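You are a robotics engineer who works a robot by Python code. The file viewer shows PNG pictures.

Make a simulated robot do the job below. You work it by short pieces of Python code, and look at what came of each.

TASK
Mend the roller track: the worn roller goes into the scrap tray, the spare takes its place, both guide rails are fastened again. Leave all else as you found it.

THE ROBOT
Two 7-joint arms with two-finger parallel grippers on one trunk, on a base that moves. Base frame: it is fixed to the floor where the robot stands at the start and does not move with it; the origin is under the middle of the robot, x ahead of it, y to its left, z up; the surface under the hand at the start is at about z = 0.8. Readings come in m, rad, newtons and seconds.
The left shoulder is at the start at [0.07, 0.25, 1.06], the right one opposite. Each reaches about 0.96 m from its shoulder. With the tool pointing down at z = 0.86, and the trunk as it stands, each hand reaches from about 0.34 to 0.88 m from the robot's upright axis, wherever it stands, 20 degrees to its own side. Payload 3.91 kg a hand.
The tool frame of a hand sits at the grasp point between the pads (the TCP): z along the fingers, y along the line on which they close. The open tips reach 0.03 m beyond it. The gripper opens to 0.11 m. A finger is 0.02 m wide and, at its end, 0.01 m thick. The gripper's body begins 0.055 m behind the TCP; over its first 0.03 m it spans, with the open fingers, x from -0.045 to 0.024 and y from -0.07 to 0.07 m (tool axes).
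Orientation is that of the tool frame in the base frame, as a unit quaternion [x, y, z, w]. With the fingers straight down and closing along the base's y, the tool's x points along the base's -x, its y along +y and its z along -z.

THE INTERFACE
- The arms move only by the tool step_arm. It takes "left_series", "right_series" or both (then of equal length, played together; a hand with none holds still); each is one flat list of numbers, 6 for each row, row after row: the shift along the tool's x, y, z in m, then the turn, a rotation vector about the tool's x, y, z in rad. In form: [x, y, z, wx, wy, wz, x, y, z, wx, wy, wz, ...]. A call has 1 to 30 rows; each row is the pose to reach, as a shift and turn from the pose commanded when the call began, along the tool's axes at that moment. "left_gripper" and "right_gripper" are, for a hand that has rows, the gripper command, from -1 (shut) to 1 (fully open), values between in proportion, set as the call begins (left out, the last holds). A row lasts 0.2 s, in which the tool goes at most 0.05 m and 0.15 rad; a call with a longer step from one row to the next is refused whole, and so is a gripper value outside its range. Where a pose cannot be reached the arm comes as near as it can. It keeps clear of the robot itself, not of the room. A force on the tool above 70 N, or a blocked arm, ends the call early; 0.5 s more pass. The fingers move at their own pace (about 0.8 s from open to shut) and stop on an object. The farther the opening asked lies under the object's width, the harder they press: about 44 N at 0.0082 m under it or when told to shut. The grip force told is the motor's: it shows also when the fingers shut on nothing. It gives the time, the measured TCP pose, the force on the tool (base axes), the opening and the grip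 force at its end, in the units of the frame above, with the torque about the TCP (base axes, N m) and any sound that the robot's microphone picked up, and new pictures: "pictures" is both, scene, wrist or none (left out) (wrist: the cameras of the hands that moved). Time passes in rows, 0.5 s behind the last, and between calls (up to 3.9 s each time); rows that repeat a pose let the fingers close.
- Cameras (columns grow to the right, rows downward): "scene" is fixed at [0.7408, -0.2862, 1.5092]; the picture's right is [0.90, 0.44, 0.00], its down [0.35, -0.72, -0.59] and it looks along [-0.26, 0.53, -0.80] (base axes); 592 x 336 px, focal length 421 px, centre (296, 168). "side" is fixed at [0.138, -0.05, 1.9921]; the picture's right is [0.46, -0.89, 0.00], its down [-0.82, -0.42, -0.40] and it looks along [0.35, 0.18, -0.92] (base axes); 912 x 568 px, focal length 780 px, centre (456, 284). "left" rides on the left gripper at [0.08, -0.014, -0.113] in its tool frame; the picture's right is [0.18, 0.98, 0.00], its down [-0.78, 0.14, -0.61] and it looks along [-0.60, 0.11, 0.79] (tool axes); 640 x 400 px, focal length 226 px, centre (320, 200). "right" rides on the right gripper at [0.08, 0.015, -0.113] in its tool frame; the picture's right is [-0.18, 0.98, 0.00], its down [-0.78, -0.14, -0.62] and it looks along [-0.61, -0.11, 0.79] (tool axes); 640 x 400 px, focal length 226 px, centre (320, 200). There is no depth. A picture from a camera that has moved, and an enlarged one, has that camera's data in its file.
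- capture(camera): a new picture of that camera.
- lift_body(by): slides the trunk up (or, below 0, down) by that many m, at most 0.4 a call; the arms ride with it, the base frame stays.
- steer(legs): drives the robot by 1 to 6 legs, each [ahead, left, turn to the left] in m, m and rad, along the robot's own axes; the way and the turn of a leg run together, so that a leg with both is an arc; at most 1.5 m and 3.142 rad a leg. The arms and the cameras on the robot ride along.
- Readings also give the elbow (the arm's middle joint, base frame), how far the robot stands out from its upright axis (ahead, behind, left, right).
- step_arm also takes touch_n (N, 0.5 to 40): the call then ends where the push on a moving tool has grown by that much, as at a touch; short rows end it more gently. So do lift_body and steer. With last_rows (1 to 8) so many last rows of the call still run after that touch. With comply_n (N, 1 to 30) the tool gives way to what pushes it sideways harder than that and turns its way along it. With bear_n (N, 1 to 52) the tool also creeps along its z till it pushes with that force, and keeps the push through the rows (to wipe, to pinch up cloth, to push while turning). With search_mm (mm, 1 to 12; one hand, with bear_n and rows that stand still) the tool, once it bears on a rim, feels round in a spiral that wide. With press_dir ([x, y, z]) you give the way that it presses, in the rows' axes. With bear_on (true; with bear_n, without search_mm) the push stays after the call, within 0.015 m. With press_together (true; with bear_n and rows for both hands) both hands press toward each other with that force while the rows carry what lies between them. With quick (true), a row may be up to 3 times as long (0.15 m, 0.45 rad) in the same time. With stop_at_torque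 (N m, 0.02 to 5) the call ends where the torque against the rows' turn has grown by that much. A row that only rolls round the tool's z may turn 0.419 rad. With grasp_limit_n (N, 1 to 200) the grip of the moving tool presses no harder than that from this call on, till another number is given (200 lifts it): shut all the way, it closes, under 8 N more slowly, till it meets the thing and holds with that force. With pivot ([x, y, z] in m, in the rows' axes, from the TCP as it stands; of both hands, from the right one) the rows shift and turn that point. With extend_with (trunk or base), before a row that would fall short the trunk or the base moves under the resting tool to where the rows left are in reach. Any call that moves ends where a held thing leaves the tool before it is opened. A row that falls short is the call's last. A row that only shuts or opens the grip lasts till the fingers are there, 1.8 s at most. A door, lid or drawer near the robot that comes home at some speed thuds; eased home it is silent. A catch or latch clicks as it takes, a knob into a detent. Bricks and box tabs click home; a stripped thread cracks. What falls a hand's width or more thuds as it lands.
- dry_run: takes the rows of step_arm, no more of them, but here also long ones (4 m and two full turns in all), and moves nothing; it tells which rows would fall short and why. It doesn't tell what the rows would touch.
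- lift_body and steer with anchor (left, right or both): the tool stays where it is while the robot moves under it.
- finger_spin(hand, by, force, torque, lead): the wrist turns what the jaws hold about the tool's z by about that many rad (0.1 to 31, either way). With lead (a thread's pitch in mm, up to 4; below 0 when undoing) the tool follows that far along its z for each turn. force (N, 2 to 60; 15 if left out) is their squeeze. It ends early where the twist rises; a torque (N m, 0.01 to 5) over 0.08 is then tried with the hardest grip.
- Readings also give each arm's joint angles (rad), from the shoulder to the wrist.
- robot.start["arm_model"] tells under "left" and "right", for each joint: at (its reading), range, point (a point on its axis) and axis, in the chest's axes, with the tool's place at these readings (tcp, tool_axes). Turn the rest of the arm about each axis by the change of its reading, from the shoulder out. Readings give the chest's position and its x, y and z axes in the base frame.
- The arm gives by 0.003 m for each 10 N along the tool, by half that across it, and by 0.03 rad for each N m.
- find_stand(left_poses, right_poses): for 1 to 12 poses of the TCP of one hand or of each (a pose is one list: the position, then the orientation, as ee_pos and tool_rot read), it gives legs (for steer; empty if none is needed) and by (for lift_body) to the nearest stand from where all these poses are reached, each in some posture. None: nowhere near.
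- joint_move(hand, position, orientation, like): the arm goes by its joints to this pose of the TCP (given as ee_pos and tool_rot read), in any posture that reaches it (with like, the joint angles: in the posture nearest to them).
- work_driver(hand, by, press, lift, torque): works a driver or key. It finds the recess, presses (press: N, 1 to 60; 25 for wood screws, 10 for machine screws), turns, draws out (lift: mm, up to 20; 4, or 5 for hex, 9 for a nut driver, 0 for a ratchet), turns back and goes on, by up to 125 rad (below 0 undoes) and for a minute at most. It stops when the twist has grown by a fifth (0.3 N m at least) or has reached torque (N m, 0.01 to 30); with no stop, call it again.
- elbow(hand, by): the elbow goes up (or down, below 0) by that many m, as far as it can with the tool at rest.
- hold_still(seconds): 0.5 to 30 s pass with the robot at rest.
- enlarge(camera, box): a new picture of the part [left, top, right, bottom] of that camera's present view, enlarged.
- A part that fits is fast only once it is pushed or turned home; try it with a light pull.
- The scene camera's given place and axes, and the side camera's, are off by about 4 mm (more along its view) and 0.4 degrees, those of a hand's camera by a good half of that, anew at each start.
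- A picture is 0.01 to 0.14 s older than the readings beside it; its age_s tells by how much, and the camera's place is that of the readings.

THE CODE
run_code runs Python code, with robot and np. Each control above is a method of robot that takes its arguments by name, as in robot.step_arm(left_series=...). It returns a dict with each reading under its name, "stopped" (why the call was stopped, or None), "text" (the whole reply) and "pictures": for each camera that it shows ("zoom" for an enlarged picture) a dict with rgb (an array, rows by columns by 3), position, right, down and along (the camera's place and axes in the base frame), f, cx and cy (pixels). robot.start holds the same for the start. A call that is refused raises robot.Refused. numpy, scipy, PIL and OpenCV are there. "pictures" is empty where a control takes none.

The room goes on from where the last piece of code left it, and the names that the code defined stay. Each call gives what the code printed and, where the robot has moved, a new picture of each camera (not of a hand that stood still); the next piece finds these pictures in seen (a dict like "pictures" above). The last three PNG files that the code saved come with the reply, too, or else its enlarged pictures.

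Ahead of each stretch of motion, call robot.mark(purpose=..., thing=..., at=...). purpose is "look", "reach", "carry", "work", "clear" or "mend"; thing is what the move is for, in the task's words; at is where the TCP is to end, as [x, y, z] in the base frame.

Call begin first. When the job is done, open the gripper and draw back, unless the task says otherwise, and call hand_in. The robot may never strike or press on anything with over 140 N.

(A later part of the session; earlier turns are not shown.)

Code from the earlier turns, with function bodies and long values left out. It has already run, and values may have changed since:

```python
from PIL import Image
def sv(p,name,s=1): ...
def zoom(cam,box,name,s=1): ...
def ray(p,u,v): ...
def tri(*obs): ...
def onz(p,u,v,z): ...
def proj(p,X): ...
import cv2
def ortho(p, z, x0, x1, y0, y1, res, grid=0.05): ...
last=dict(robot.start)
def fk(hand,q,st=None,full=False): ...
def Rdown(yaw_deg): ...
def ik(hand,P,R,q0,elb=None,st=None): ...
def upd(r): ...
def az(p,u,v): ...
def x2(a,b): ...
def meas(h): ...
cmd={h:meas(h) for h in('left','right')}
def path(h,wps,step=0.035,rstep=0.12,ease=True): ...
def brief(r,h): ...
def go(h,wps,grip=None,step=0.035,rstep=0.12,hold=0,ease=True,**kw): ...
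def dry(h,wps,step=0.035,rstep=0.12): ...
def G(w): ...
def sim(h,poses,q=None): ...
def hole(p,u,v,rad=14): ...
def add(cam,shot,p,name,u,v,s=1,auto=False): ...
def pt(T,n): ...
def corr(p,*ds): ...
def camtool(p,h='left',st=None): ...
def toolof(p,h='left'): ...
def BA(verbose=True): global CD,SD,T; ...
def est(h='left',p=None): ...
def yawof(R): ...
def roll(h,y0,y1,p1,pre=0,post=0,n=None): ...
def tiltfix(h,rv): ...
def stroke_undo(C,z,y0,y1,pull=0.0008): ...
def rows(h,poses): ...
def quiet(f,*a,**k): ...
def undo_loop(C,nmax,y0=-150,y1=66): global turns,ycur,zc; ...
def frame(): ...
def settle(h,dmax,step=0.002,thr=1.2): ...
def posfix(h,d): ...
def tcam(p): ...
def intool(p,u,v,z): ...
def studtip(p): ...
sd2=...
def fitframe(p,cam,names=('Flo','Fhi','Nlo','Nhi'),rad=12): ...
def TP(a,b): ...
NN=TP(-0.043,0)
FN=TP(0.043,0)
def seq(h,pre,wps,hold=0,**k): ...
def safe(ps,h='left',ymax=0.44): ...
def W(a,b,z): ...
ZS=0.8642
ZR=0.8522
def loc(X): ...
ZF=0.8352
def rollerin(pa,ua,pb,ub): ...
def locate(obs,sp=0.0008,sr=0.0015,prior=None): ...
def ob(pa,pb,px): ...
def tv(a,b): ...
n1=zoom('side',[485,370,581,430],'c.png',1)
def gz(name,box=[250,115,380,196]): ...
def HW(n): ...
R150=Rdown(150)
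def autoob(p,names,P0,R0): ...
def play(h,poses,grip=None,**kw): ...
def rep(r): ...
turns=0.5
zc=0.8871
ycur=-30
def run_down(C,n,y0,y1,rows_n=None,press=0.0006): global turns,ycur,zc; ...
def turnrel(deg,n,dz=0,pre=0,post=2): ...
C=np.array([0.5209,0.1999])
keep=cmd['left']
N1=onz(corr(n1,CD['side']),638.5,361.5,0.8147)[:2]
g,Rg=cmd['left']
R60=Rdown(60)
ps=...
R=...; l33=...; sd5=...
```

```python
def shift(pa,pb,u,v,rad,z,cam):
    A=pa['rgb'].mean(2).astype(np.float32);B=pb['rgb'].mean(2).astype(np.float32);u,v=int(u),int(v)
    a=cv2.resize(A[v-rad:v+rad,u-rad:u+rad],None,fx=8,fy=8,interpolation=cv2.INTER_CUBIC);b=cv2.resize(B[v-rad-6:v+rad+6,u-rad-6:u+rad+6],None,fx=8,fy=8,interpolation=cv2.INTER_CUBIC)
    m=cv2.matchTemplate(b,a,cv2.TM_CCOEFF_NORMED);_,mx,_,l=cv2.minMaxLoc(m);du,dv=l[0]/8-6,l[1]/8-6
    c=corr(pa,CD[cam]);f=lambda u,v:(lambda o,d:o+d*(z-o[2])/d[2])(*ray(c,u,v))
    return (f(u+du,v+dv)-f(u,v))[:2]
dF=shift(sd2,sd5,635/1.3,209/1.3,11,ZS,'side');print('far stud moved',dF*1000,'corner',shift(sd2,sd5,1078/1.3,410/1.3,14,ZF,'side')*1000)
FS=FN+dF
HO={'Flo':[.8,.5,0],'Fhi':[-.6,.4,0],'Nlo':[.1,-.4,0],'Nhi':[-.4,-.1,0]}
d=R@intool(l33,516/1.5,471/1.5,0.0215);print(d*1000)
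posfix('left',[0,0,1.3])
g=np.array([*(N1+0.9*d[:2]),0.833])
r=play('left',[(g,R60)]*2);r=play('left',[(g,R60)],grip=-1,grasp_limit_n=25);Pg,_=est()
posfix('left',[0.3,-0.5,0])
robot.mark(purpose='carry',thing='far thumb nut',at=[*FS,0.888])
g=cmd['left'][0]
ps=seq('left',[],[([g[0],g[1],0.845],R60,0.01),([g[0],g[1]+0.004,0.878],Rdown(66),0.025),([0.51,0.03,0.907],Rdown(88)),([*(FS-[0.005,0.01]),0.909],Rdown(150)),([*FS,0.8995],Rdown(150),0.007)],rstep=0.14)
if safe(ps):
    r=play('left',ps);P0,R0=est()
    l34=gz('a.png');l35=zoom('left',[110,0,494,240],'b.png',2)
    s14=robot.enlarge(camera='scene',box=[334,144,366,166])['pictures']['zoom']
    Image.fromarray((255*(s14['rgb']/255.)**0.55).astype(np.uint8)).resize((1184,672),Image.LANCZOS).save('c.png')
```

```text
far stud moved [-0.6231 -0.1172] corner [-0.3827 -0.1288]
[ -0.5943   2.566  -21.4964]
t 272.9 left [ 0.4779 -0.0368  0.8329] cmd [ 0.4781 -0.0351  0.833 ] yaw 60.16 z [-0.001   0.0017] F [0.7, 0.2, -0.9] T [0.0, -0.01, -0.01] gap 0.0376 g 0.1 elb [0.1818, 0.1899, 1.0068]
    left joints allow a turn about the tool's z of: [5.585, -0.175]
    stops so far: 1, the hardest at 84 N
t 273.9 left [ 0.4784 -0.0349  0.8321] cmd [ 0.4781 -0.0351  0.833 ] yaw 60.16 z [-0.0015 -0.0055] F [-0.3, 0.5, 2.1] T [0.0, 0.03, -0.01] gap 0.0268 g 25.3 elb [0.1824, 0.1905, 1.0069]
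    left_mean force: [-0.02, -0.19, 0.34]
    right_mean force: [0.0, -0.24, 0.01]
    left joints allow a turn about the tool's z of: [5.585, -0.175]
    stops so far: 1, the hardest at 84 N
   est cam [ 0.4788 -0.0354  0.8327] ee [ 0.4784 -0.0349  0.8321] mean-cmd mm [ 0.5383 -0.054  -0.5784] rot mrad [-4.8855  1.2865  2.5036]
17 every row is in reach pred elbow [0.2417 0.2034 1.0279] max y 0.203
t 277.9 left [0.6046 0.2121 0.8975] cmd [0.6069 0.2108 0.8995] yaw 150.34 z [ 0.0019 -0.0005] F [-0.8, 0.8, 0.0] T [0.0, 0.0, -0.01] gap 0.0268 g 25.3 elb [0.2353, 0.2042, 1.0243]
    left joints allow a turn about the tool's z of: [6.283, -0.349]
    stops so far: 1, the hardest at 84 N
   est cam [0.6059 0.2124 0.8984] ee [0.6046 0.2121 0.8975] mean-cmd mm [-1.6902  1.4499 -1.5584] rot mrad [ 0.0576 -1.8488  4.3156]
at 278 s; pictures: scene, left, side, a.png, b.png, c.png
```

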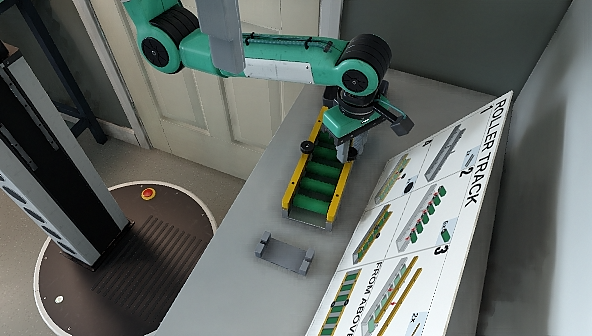

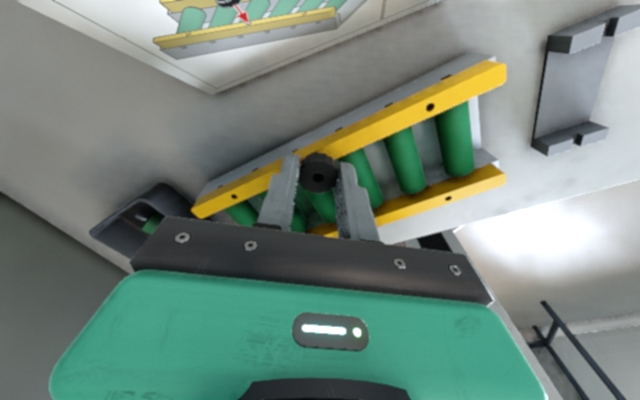

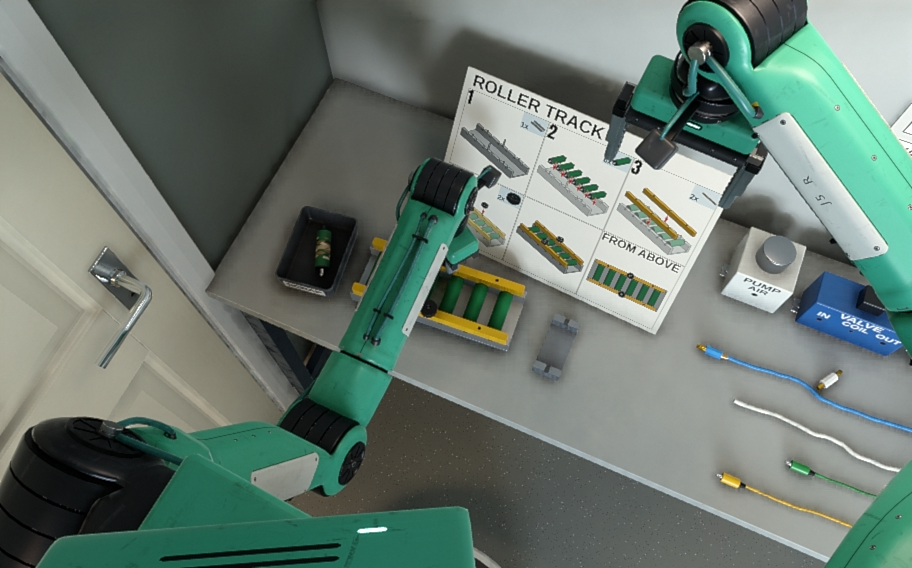

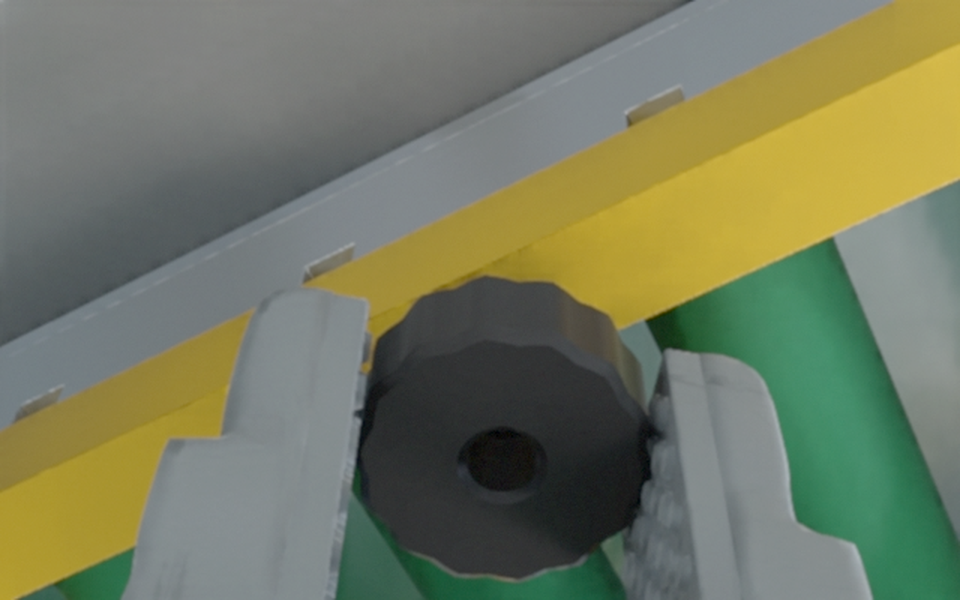

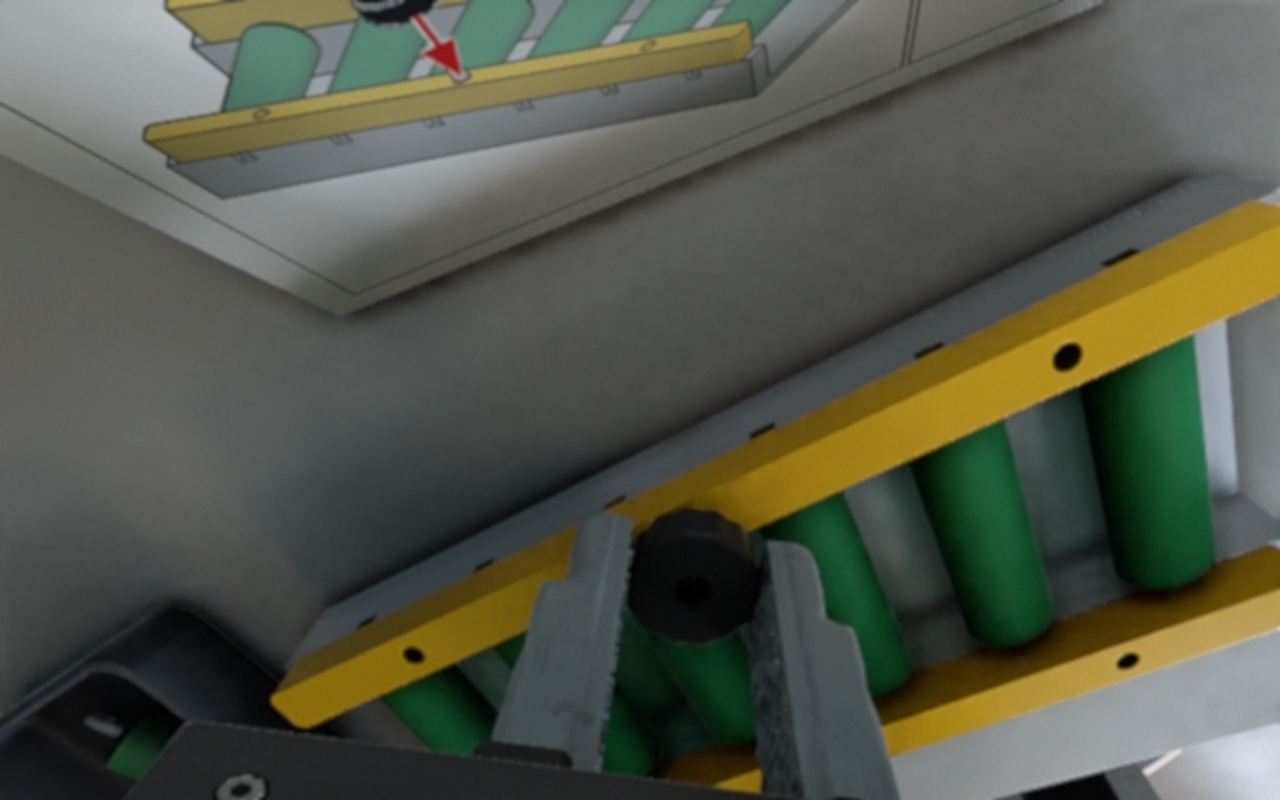

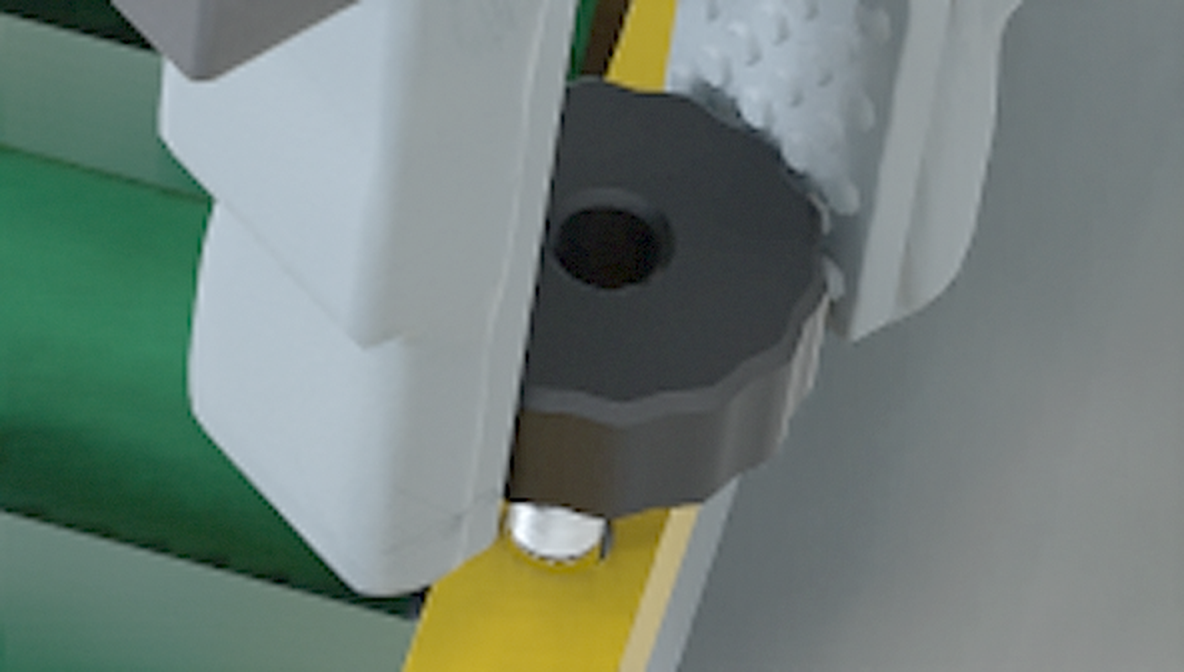

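```python
cd=corr(sd5,CD['side'])
def HW(n):
    X=pt(T,n)+np.array(HO[n])/1000;o,d=ray(cd,*hole(sd5,*proj(cd,X),12));Y=o+d*(T[5]-o[2])/d[2];return (X+Y)/2
P,R=locate(autoob(l35,['Fhi','Flo','Nlo'],P0,R0))
nt=intool(l34,502/1.5,465/1.5,Pg[2]-0.8147);nb=P+R@(nt+[0,0,0.0147]);cs=corr(s14,CD['scene'])
print(nt,'nut-stud by hand cam',(nb[:2]-FS)*1000,nb[2])
sb=onz(cs,555/2,522/2,ZR);ns=onz(cs,608/2,238/2,nb[2]+0.0147);print('scene: stud',(sb[:2]-FS)*1000,'nut-stud',(ns-sb)[:2]*1000)
```

```text
located [0.6059 0.2116 0.8982] yaw 150.26 minus cmd mm [-0.99  0.83 -1.34] mrad [-0.  -1.9  4.6] res [-0.2  0.1  0.1 -0.3  0.3 -0.   0.9 -0.8  0.3 -0.1 -0.   0.2]
[ 0.0008 -0.      0.0177] nut-stud by hand cam [-0.1807  0.4595] 0.8657439275032056
scene: stud [-0.3359  0.013 ] nut-stud [0.2 0.9]
at 278 s; pictures: none, as the robot has not moved
```

```python
posfix('left',[-1.0,0.9,-1.3]);tiltfix('left',[0,0,0])
C=cmd['left'][0][:2]+[0.0,-0.0008]
ps=seq('left',[(np.array([*C,0.898]),R150)]*2,[([*C,0.8854],R150,0.0015)],ease=False,hold=2)
r=play('left',ps,touch_n=9);P0,R0=est()
l35=robot.enlarge(camera='left',box=[110,0,494,240])['pictures']['zoom']
P,R=locate(autoob(l35,['Fhi','Flo','Nlo'],P0,R0));nb=P+R@(nt+[0,0,0.0147]);print('nut-stud',(nb[:2]-FS)*1000,nb[2]);frame()
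l36=gz('a.png');s13=zoom('scene',[320,130,384,178],'b.png',2)
```

```text
t 280.7 left [0.6055 0.2126 0.8876] cmd [0.6059 0.2109 0.8854] yaw 150.34 z [ 0.0014 -0.0024] F [-2.3, 2.0, 3.9] T [-0.04, 0.1, 0.02] gap 0.0268 g 24.7 elb [0.2375, 0.2017, 1.0234]
    left_mean force: [-1.59, 1.74, 4.54]
    right_mean force: [-0.05, 0.17, -0.38]
    left joints allow a turn about the tool's z of: [6.283, -0.349]
    stops so far: 1, the hardest at 84 N
   est cam [0.6056 0.2117 0.8882] ee [0.6055 0.2126 0.8876] mean-cmd mm [-0.3653  1.2729  2.5039] rot mrad [-2.2201 -1.6148  5.3542]
located [0.606  0.2113 0.8875] yaw 150.34 minus cmd mm [0.1  0.42 2.14] mrad [-2.2 -1.7  6. ] res [ 0.3  0.3 -0.1 -0.4  0.2 -0.3  0.6 -1.1 -0.5  0.  -0.   0.4]
nut-stud [-0.0996  0.0765] 0.8551168104711364
Flo [0.8 0.2]  Fhi hidden  Nlo [ 0.1 -0.4]  Nhi [ 0.  -0.3]
at 281 s; pictures: scene, left, side, a.png, b.png
```

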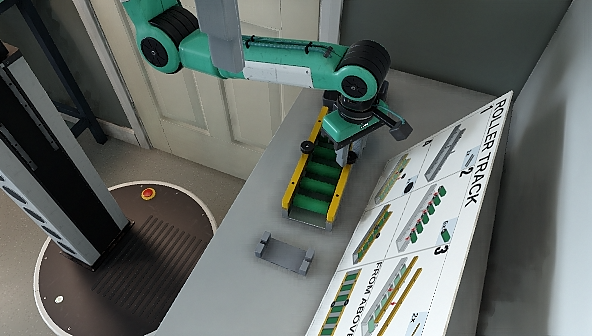

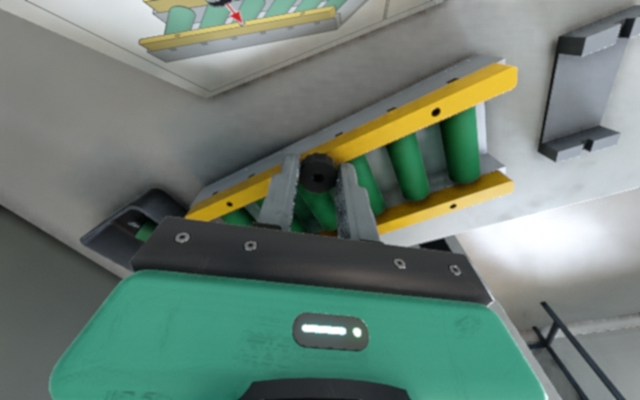

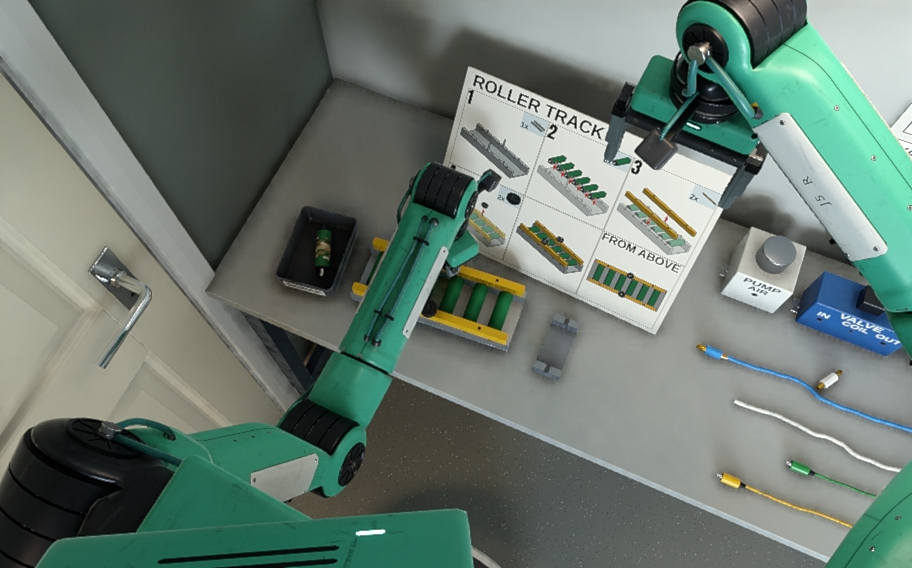

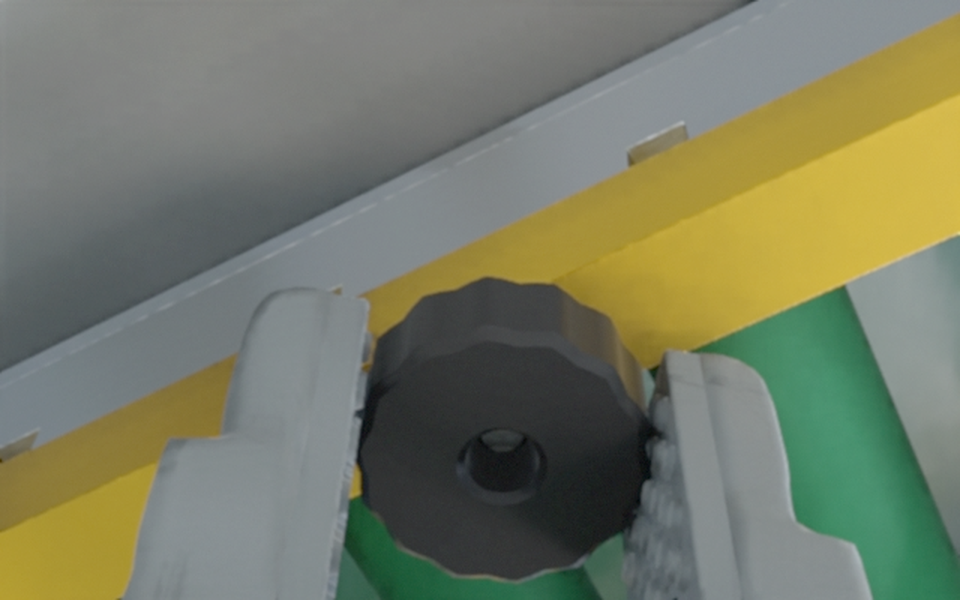

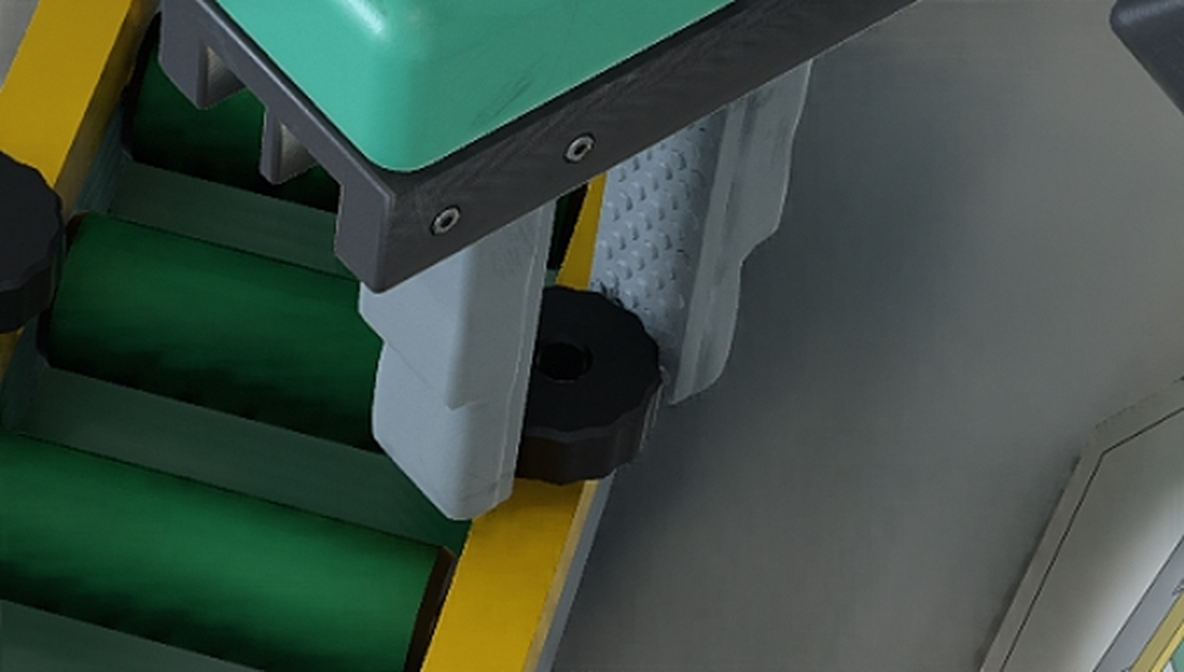

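```python
C=np.array([0.6065,0.2107])
robot.mark(purpose='work',thing='far thumb nut',at=[*C,0.885])
ps=[(np.r_[C-(Rm@[0.0007,0,0])[:2],p[2]],Rm) for p,Rm in roll('left',150,-75,[*C,0.8852])]
def run_down(C,n,y0,y1,rows_n=None,press=0.0006):
    global zc,turns,ycur
    for i in range(n):
        if last['stopped'] or last['left_elbow'][1]>0.44: return
        keep=cmd['left'];cmd['left']=(np.array([*C,zc]),keep[1]);ps=roll('left',ycur,y0,[*C,zc],pre=2);cmd['left']=keep
        r=quiet(play,'left',ps,grip=G(0.037));ycur=y0
        if r['stopped']: print(quiet.log);return
        dz=(y0-y1)/360*0.001
        r=quiet(play,'left',roll('left',y0,y1,[*C,zc-dz-press],pre=4,n=rows_n),grip=-1,grasp_limit_n=15,stop_at_torque=0.22)
        ycur=y1 if not r['stopped'] else (yawof(cmd['left'][1])-y1+30)%360+y1-30
        turns+=(y0-ycur)/360;zc-=(y0-ycur)/360*0.001;rep(r)
if safe(ps):
    r=quiet(play,'left',ps,stop_at_torque=0.22);turns=0.625;zc=0.8872;ycur=-75;rep(r)
    run_down(C,3,150,-75)
frame();l36=gz('a.png');s13=zoom('scene',[320,130,384,178],'b.png',2)
```

```text
11 every row is in reach pred elbow [0.2956 0.4101 1.0971] max y 0.41
turns 0.62 zc 0.8872 [0.6061, 0.2098, 0.8874] yaw -74.6 [-0.6, -1.4, 1.9] [-0.01, -0.05, 0.02] 0.0268 [0.2943, 0.4172, 1.0948] None []
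turns 1.25 zc 0.8866 [0.6067, 0.2115, 0.8853] yaw -74.9 [-2.0, -1.0, 0.9] [-0.05, -0.14, 0.02] 0.0262 [0.2945, 0.4164, 1.099] None []
turns 1.88 zc 0.8860 [0.6059, 0.2113, 0.8845] yaw -74.6 [-1.0, 0.3, 3.4] [-0.04, 0.17, 0.02] 0.0262 [0.2952, 0.4168, 1.096] None []
turns 2.50 zc 0.8853 [0.6062, 0.2114, 0.8851] yaw -74.7 [-1.7, -1.4, 3.9] [0.09, -0.04, 0.05] 0.0261 [0.2943, 0.4143, 1.1] None []
Flo [0.9 0.4]  Fhi hidden  Nlo [ 0.2 -0.5]  Nhi [ 0.  -0.2]
at 306 s; pictures: scene, left, side, a.png, b.png
```

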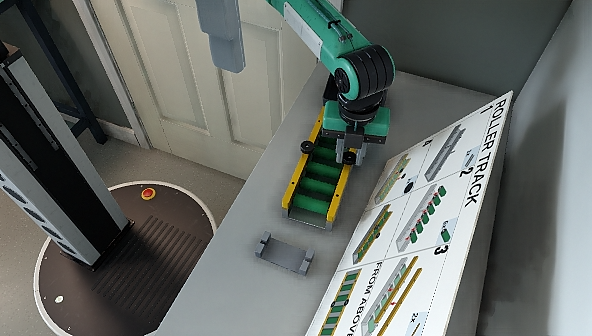

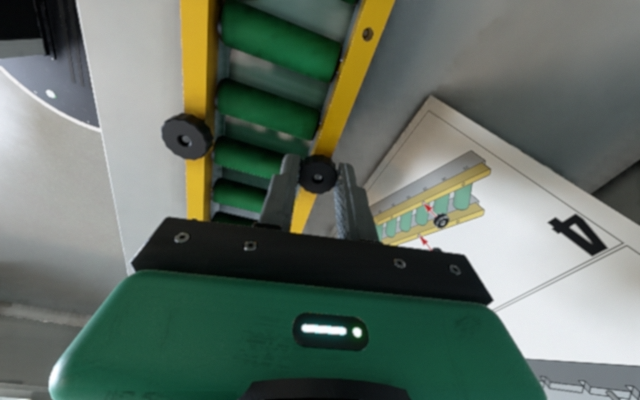

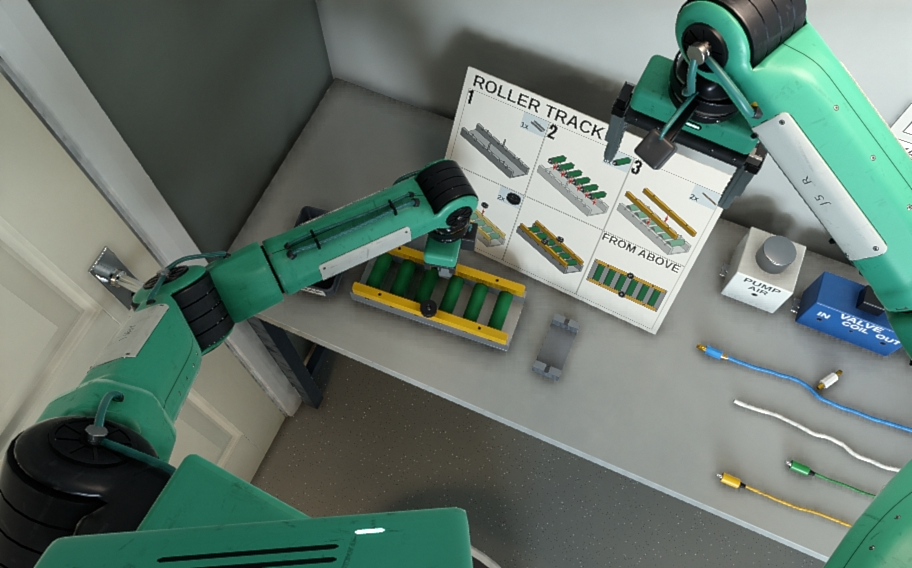

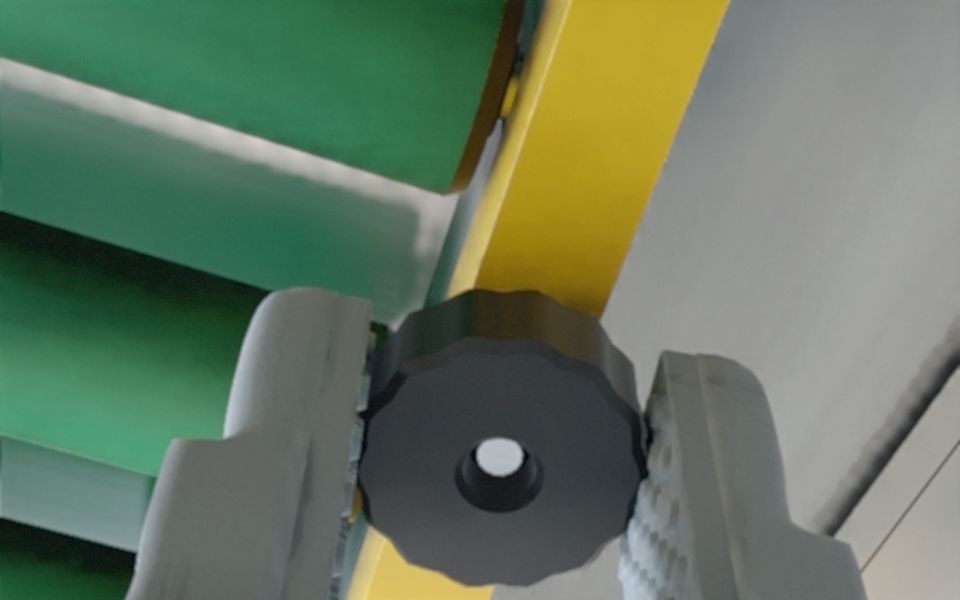

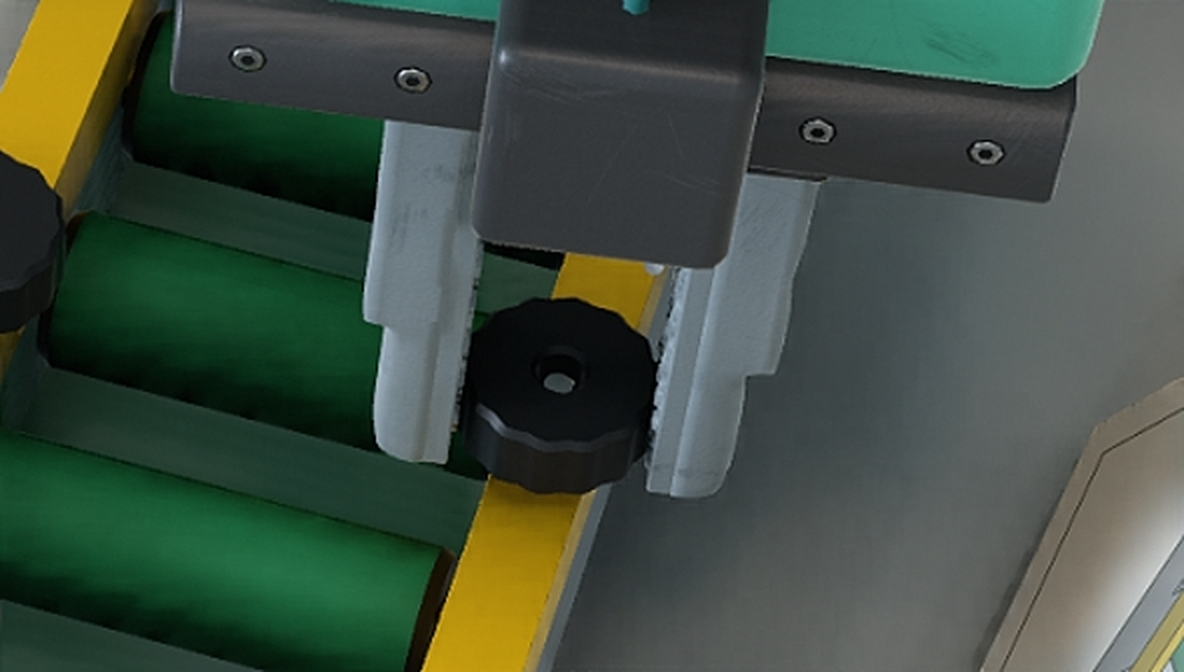

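```python
C=C+[-0.0001,-0.0001]
keep=cmd['left'];cmd['left']=(np.array([*C,zc]),keep[1]);ps=roll('left',-75,150,[*C,zc],pre=2);cmd['left']=keep
r=play('left',ps,grip=G(0.037))
r=play('left',roll('left',150,0,[*C,zc-0.0018],pre=4,n=11),grip=-1,grasp_limit_n=44,stop_at_torque=0.25)
if not r['stopped']:
    r=play('left',turnrel(80,28,-0.0003),stop_at_torque=0.35)
frame();l36=gz('a.png');s13=zoom('scene',[320,130,384,178],'b.png',2)
```

```text
t 309.9 left [0.6061 0.2111 0.8854] cmd [0.6064 0.2106 0.8853] yaw 150.34 z [-0.0015 -0.0058] F [0.0, 0.2, 1.0] T [-0.01, 0.04, 0.01] gap 0.0372 g 0.0 elb [0.2378, 0.204, 1.0232]
    left joints allow a turn about the tool's z of: [6.283, -0.349]
    stops so far: 1, the hardest at 84 N
t 313.5 left [0.6055 0.2113 0.8853] cmd [0.6064 0.2106 0.8835] yaw 0.11 z [0. 0.] F [-2.9, 3.3, 4.8] T [-0.11, -0.05, 0.0] gap 0.0263 g 43.9 elb [0.2669, 0.3709, 1.0595]
    left joints allow a turn about the tool's z of: [3.84, -2.967]
    stops so far: 1, the hardest at 84 N
t 321.2 left [0.606  0.2112 0.8849] cmd [0.6061 0.2115 0.8848] yaw -77.41 z [-0.0009 -0.0044] F [1.1, -1.2, 0.8] T [0.09, 0.07, -0.29] gap 0.0257 g 44.3 elb [0.2913, 0.4162, 1.1002]
    left joints allow a turn about the tool's z of: [2.443, -4.363]
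    stops so far: 1, the hardest at 84 N
    stopped in row 28 (left hand): the torque grew by the amount asked; the commanded pose is now the measured one
Flo [ 1.  -0.1]  Fhi hidden  Nlo [ 0.2 -0.6]  Nhi [ 0.  -0.3]
at 321 s; pictures: scene, side, a.png, b.png
```

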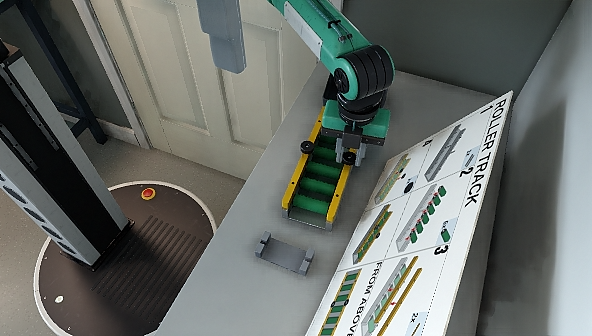

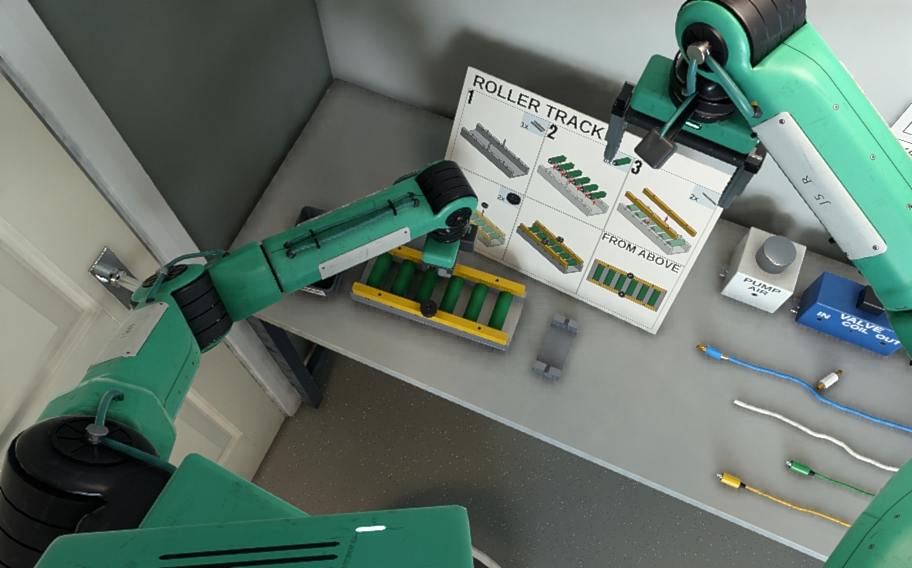

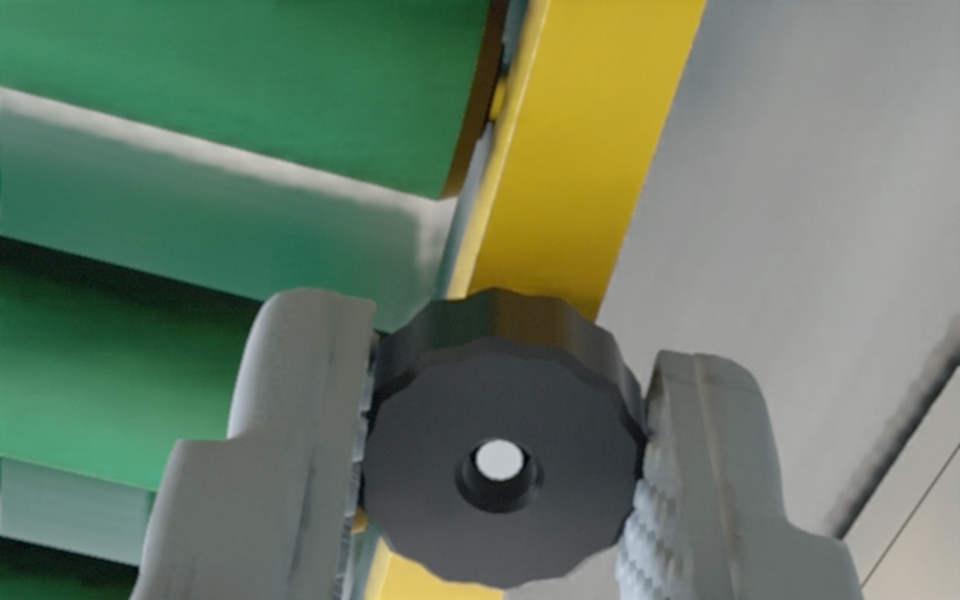

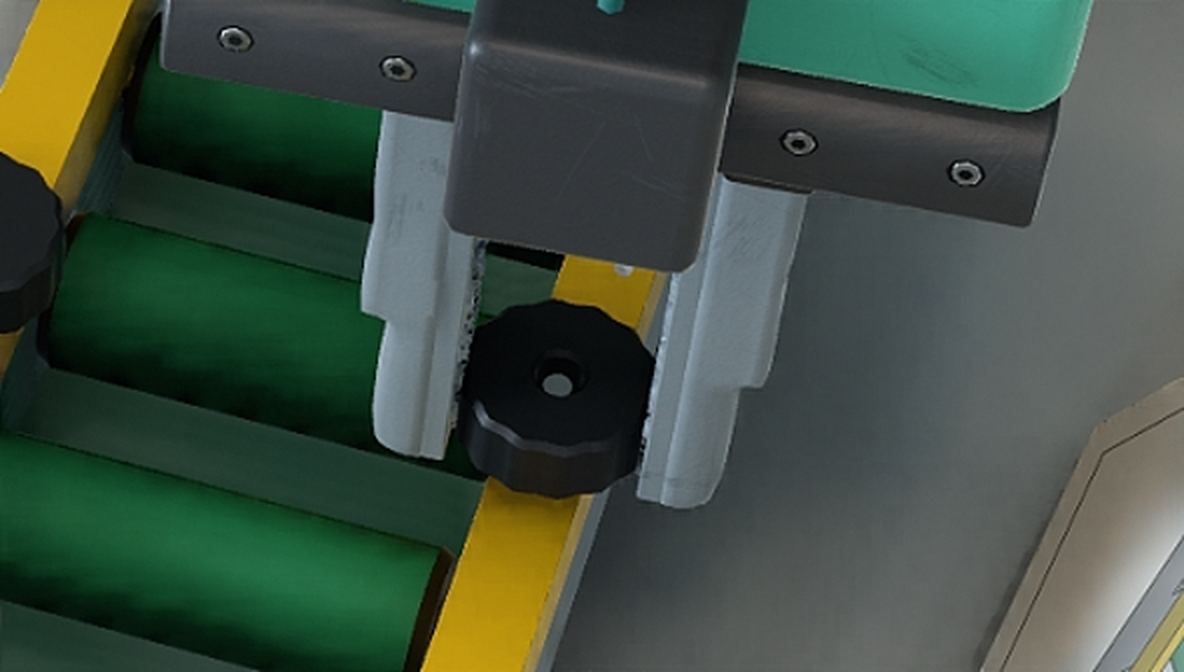

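```python
r=play('left',turnrel(3,2,-0.0015,post=1));frame();l37=gz('a.png')
```

```text
t 322.0 left [0.6067 0.2108 0.8855] cmd [0.6061 0.2115 0.8833] yaw -79.13 z [-0.0038 -0.0046] F [-1.3, 0.7, 4.9] T [-0.02, -0.07, 0.38] gap 0.0257 g 43.5 elb [0.2957, 0.4153, 1.1001]
    left joints allow a turn about the tool's z of: [2.443, -4.363]
    stops so far: 1, the hardest at 84 N
Flo [ 1.  -0.1]  Fhi hidden  Nlo [ 0.2 -0.6]  Nhi [ 0.  -0.3]
at 322 s; pictures: scene, side, a.png
```

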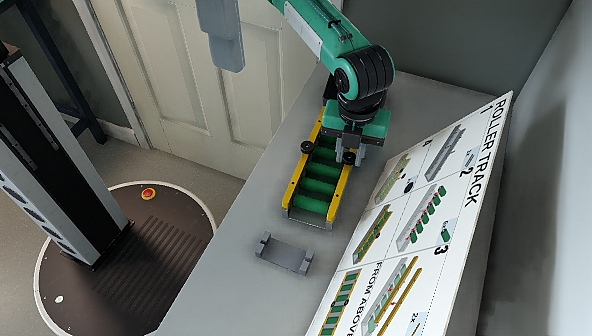

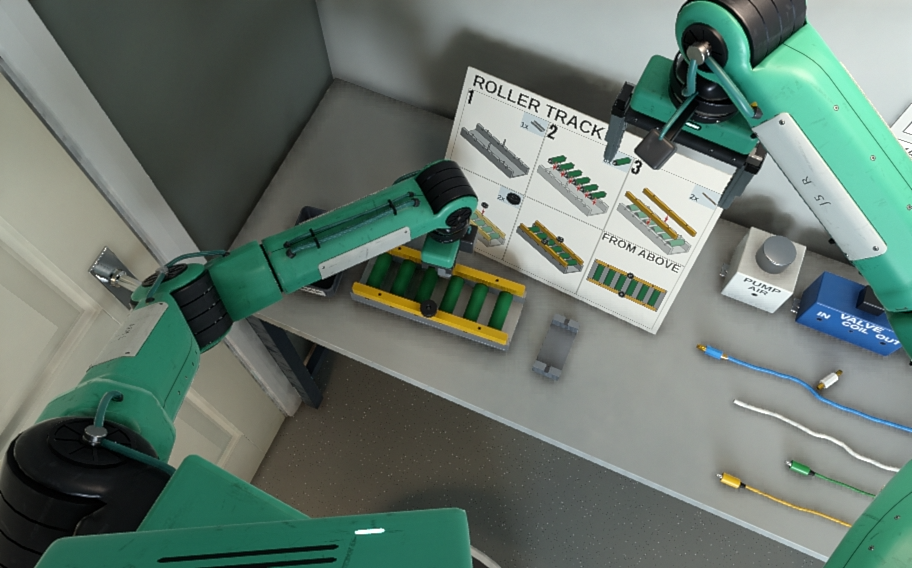

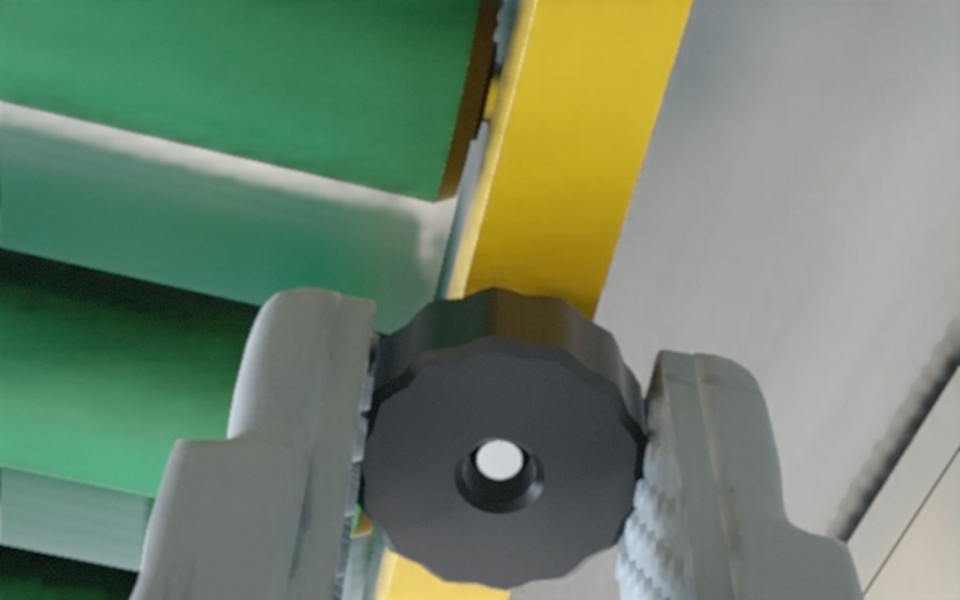

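```python
NS=NN+[-0.0006,-0.0002];g,Rg=cmd['left'];g=np.array([g[0],g[1],0.885]);Rn=Rdown(-15.3)
ps=seq('left',[(g,Rg)]*3,[([g[0],g[1],0.906],Rg,0.012),([*((g[:2]+NS)/2),0.912],Rdown(-48)),([*NS,0.905],Rn),([*NS,0.885],Rn,0.01)],rstep=0.14)
if safe(ps):
    robot.mark(purpose='reach',thing='near thumb nut',at=[*NS,0.885])
    r=play('left',ps,grip=G(0.04));P,R=est();l38=gz('a.png')
    d=R@intool(l38,*studtip(l38),P[2]-ZS);print(studtip(l38)*1.5,d*1000)
    if np.linalg.norm(d[:2])<0.003:
        robot.mark(purpose='work',thing='near thumb nut',at=[*NS,0.885])
        g=cmd['left'][0]+[d[0],d[1],0];keep=cmd['left'];cmd['left']=(g,Rn)
        ps=[(g,Rn)]*4+turnrel(3.5,2,-0.0018,pre=1,post=1);cmd['left']=keep
        r=play('left',ps,grip=-1,grasp_limit_n=44);frame();gz('b.png')
```

```text
16 every row is in reach pred elbow [0.2139 0.404  1.0447] max y 0.422
t 325.5 left [0.5214 0.1998 0.8858] cmd [0.5216 0.1999 0.885 ] yaw -14.82 z [-0.0037  0.0025] F [0.5, -0.8, 0.4] T [0.01, -0.03, 0.0] gap 0.0406 g 0.1 elb [0.2136, 0.4026, 1.0433]
    left joints allow a turn about the tool's z of: [3.84, -2.793]
    stops so far: 1, the hardest at 84 N
   est cam [0.5224 0.1994 0.8858] ee [0.5214 0.1998 0.8858] mean-cmd mm [ 0.236  -0.315   0.7979] rot mrad [2.799  2.3641 7.4398]
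[506.6976 452.3128] [  0.1859   0.5512 -21.5969]
t 327.5 left [0.5219 0.2    0.8857] cmd [0.5218 0.2004 0.8832] yaw -17.49 z [-0.002   0.0003] F [-0.5, -1.8, 3.6] T [0.06, 0.05, 0.14] gap 0.026 g 43.5 elb [0.2139, 0.4059, 1.0465]
    left joints allow a turn about the tool's z of: [3.665, -2.793]
    stops so far: 1, the hardest at 84 N
Flo [ 1.  -0.1]  Fhi [-0.3 -0.2]  Nlo [ 0.2 -0.8]  Nhi hidden
at 328 s; pictures: scene, left, side, a.png, b.png
```

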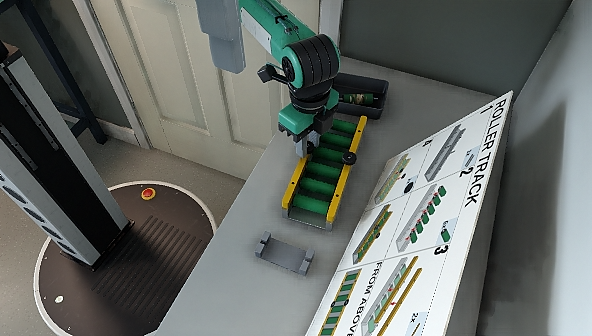

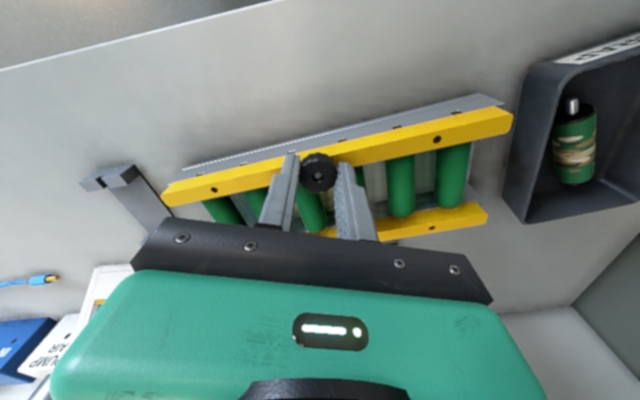

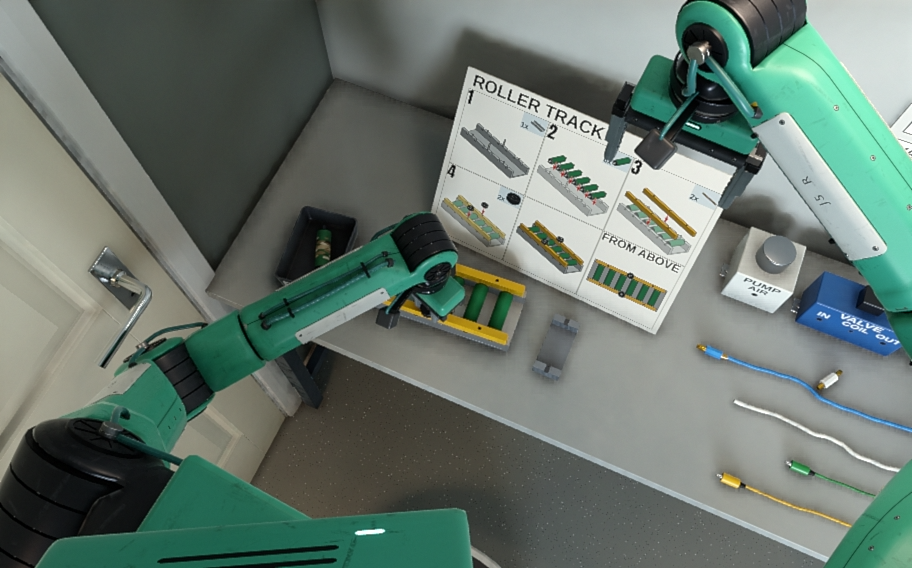

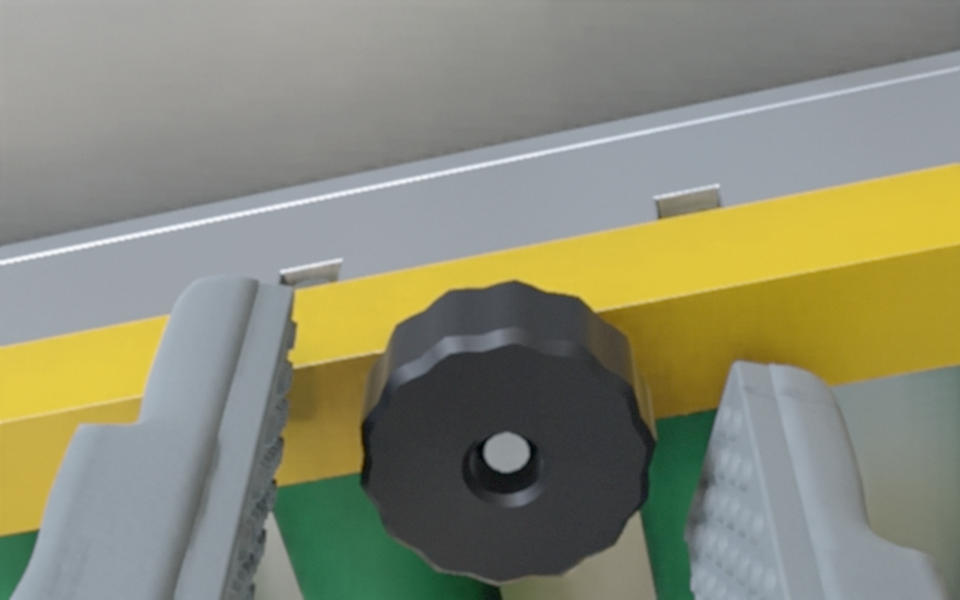

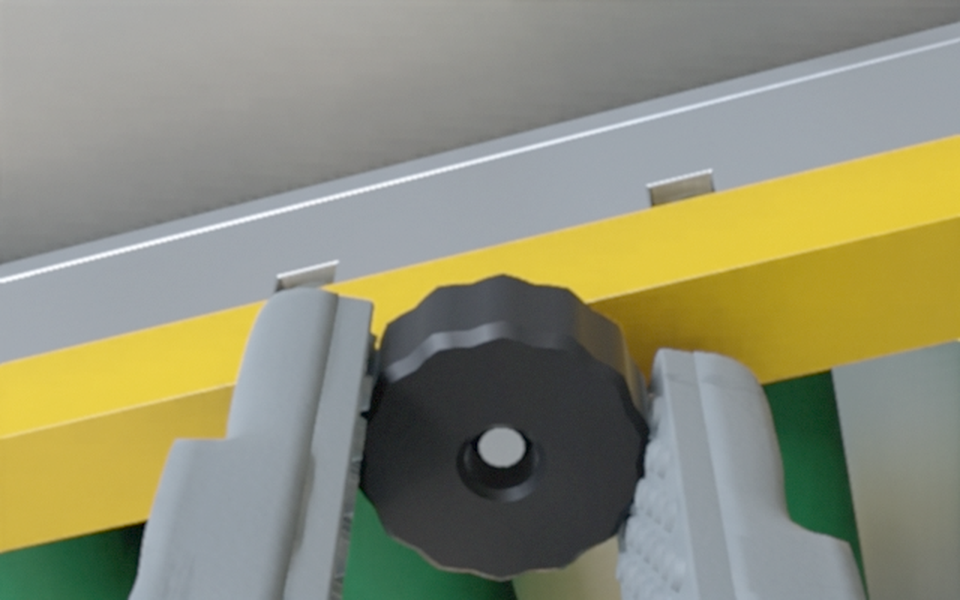

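```python
r=play('left',turnrel(4,2,-0.0003,post=1));frame();gz('a.png')
```

```text
t 328.2 left [0.522  0.2002 0.8849] cmd [0.5218 0.2004 0.8829] yaw -21.43 z [-0.0043 -0.0012] F [-0.8, -0.2, 7.7] T [-0.03, 0.0, 0.33] gap 0.0252 g 44.2 elb [0.2149, 0.4073, 1.049]
    left joints allow a turn about the tool's z of: [3.665, -2.967]
    stops so far: 1, the hardest at 84 N
Flo [ 1.  -0.1]  Fhi [-0.3 -0.2]  Nlo [ 0.2 -0.8]  Nhi hidden
at 328 s; pictures: scene, left, side, a.png
```

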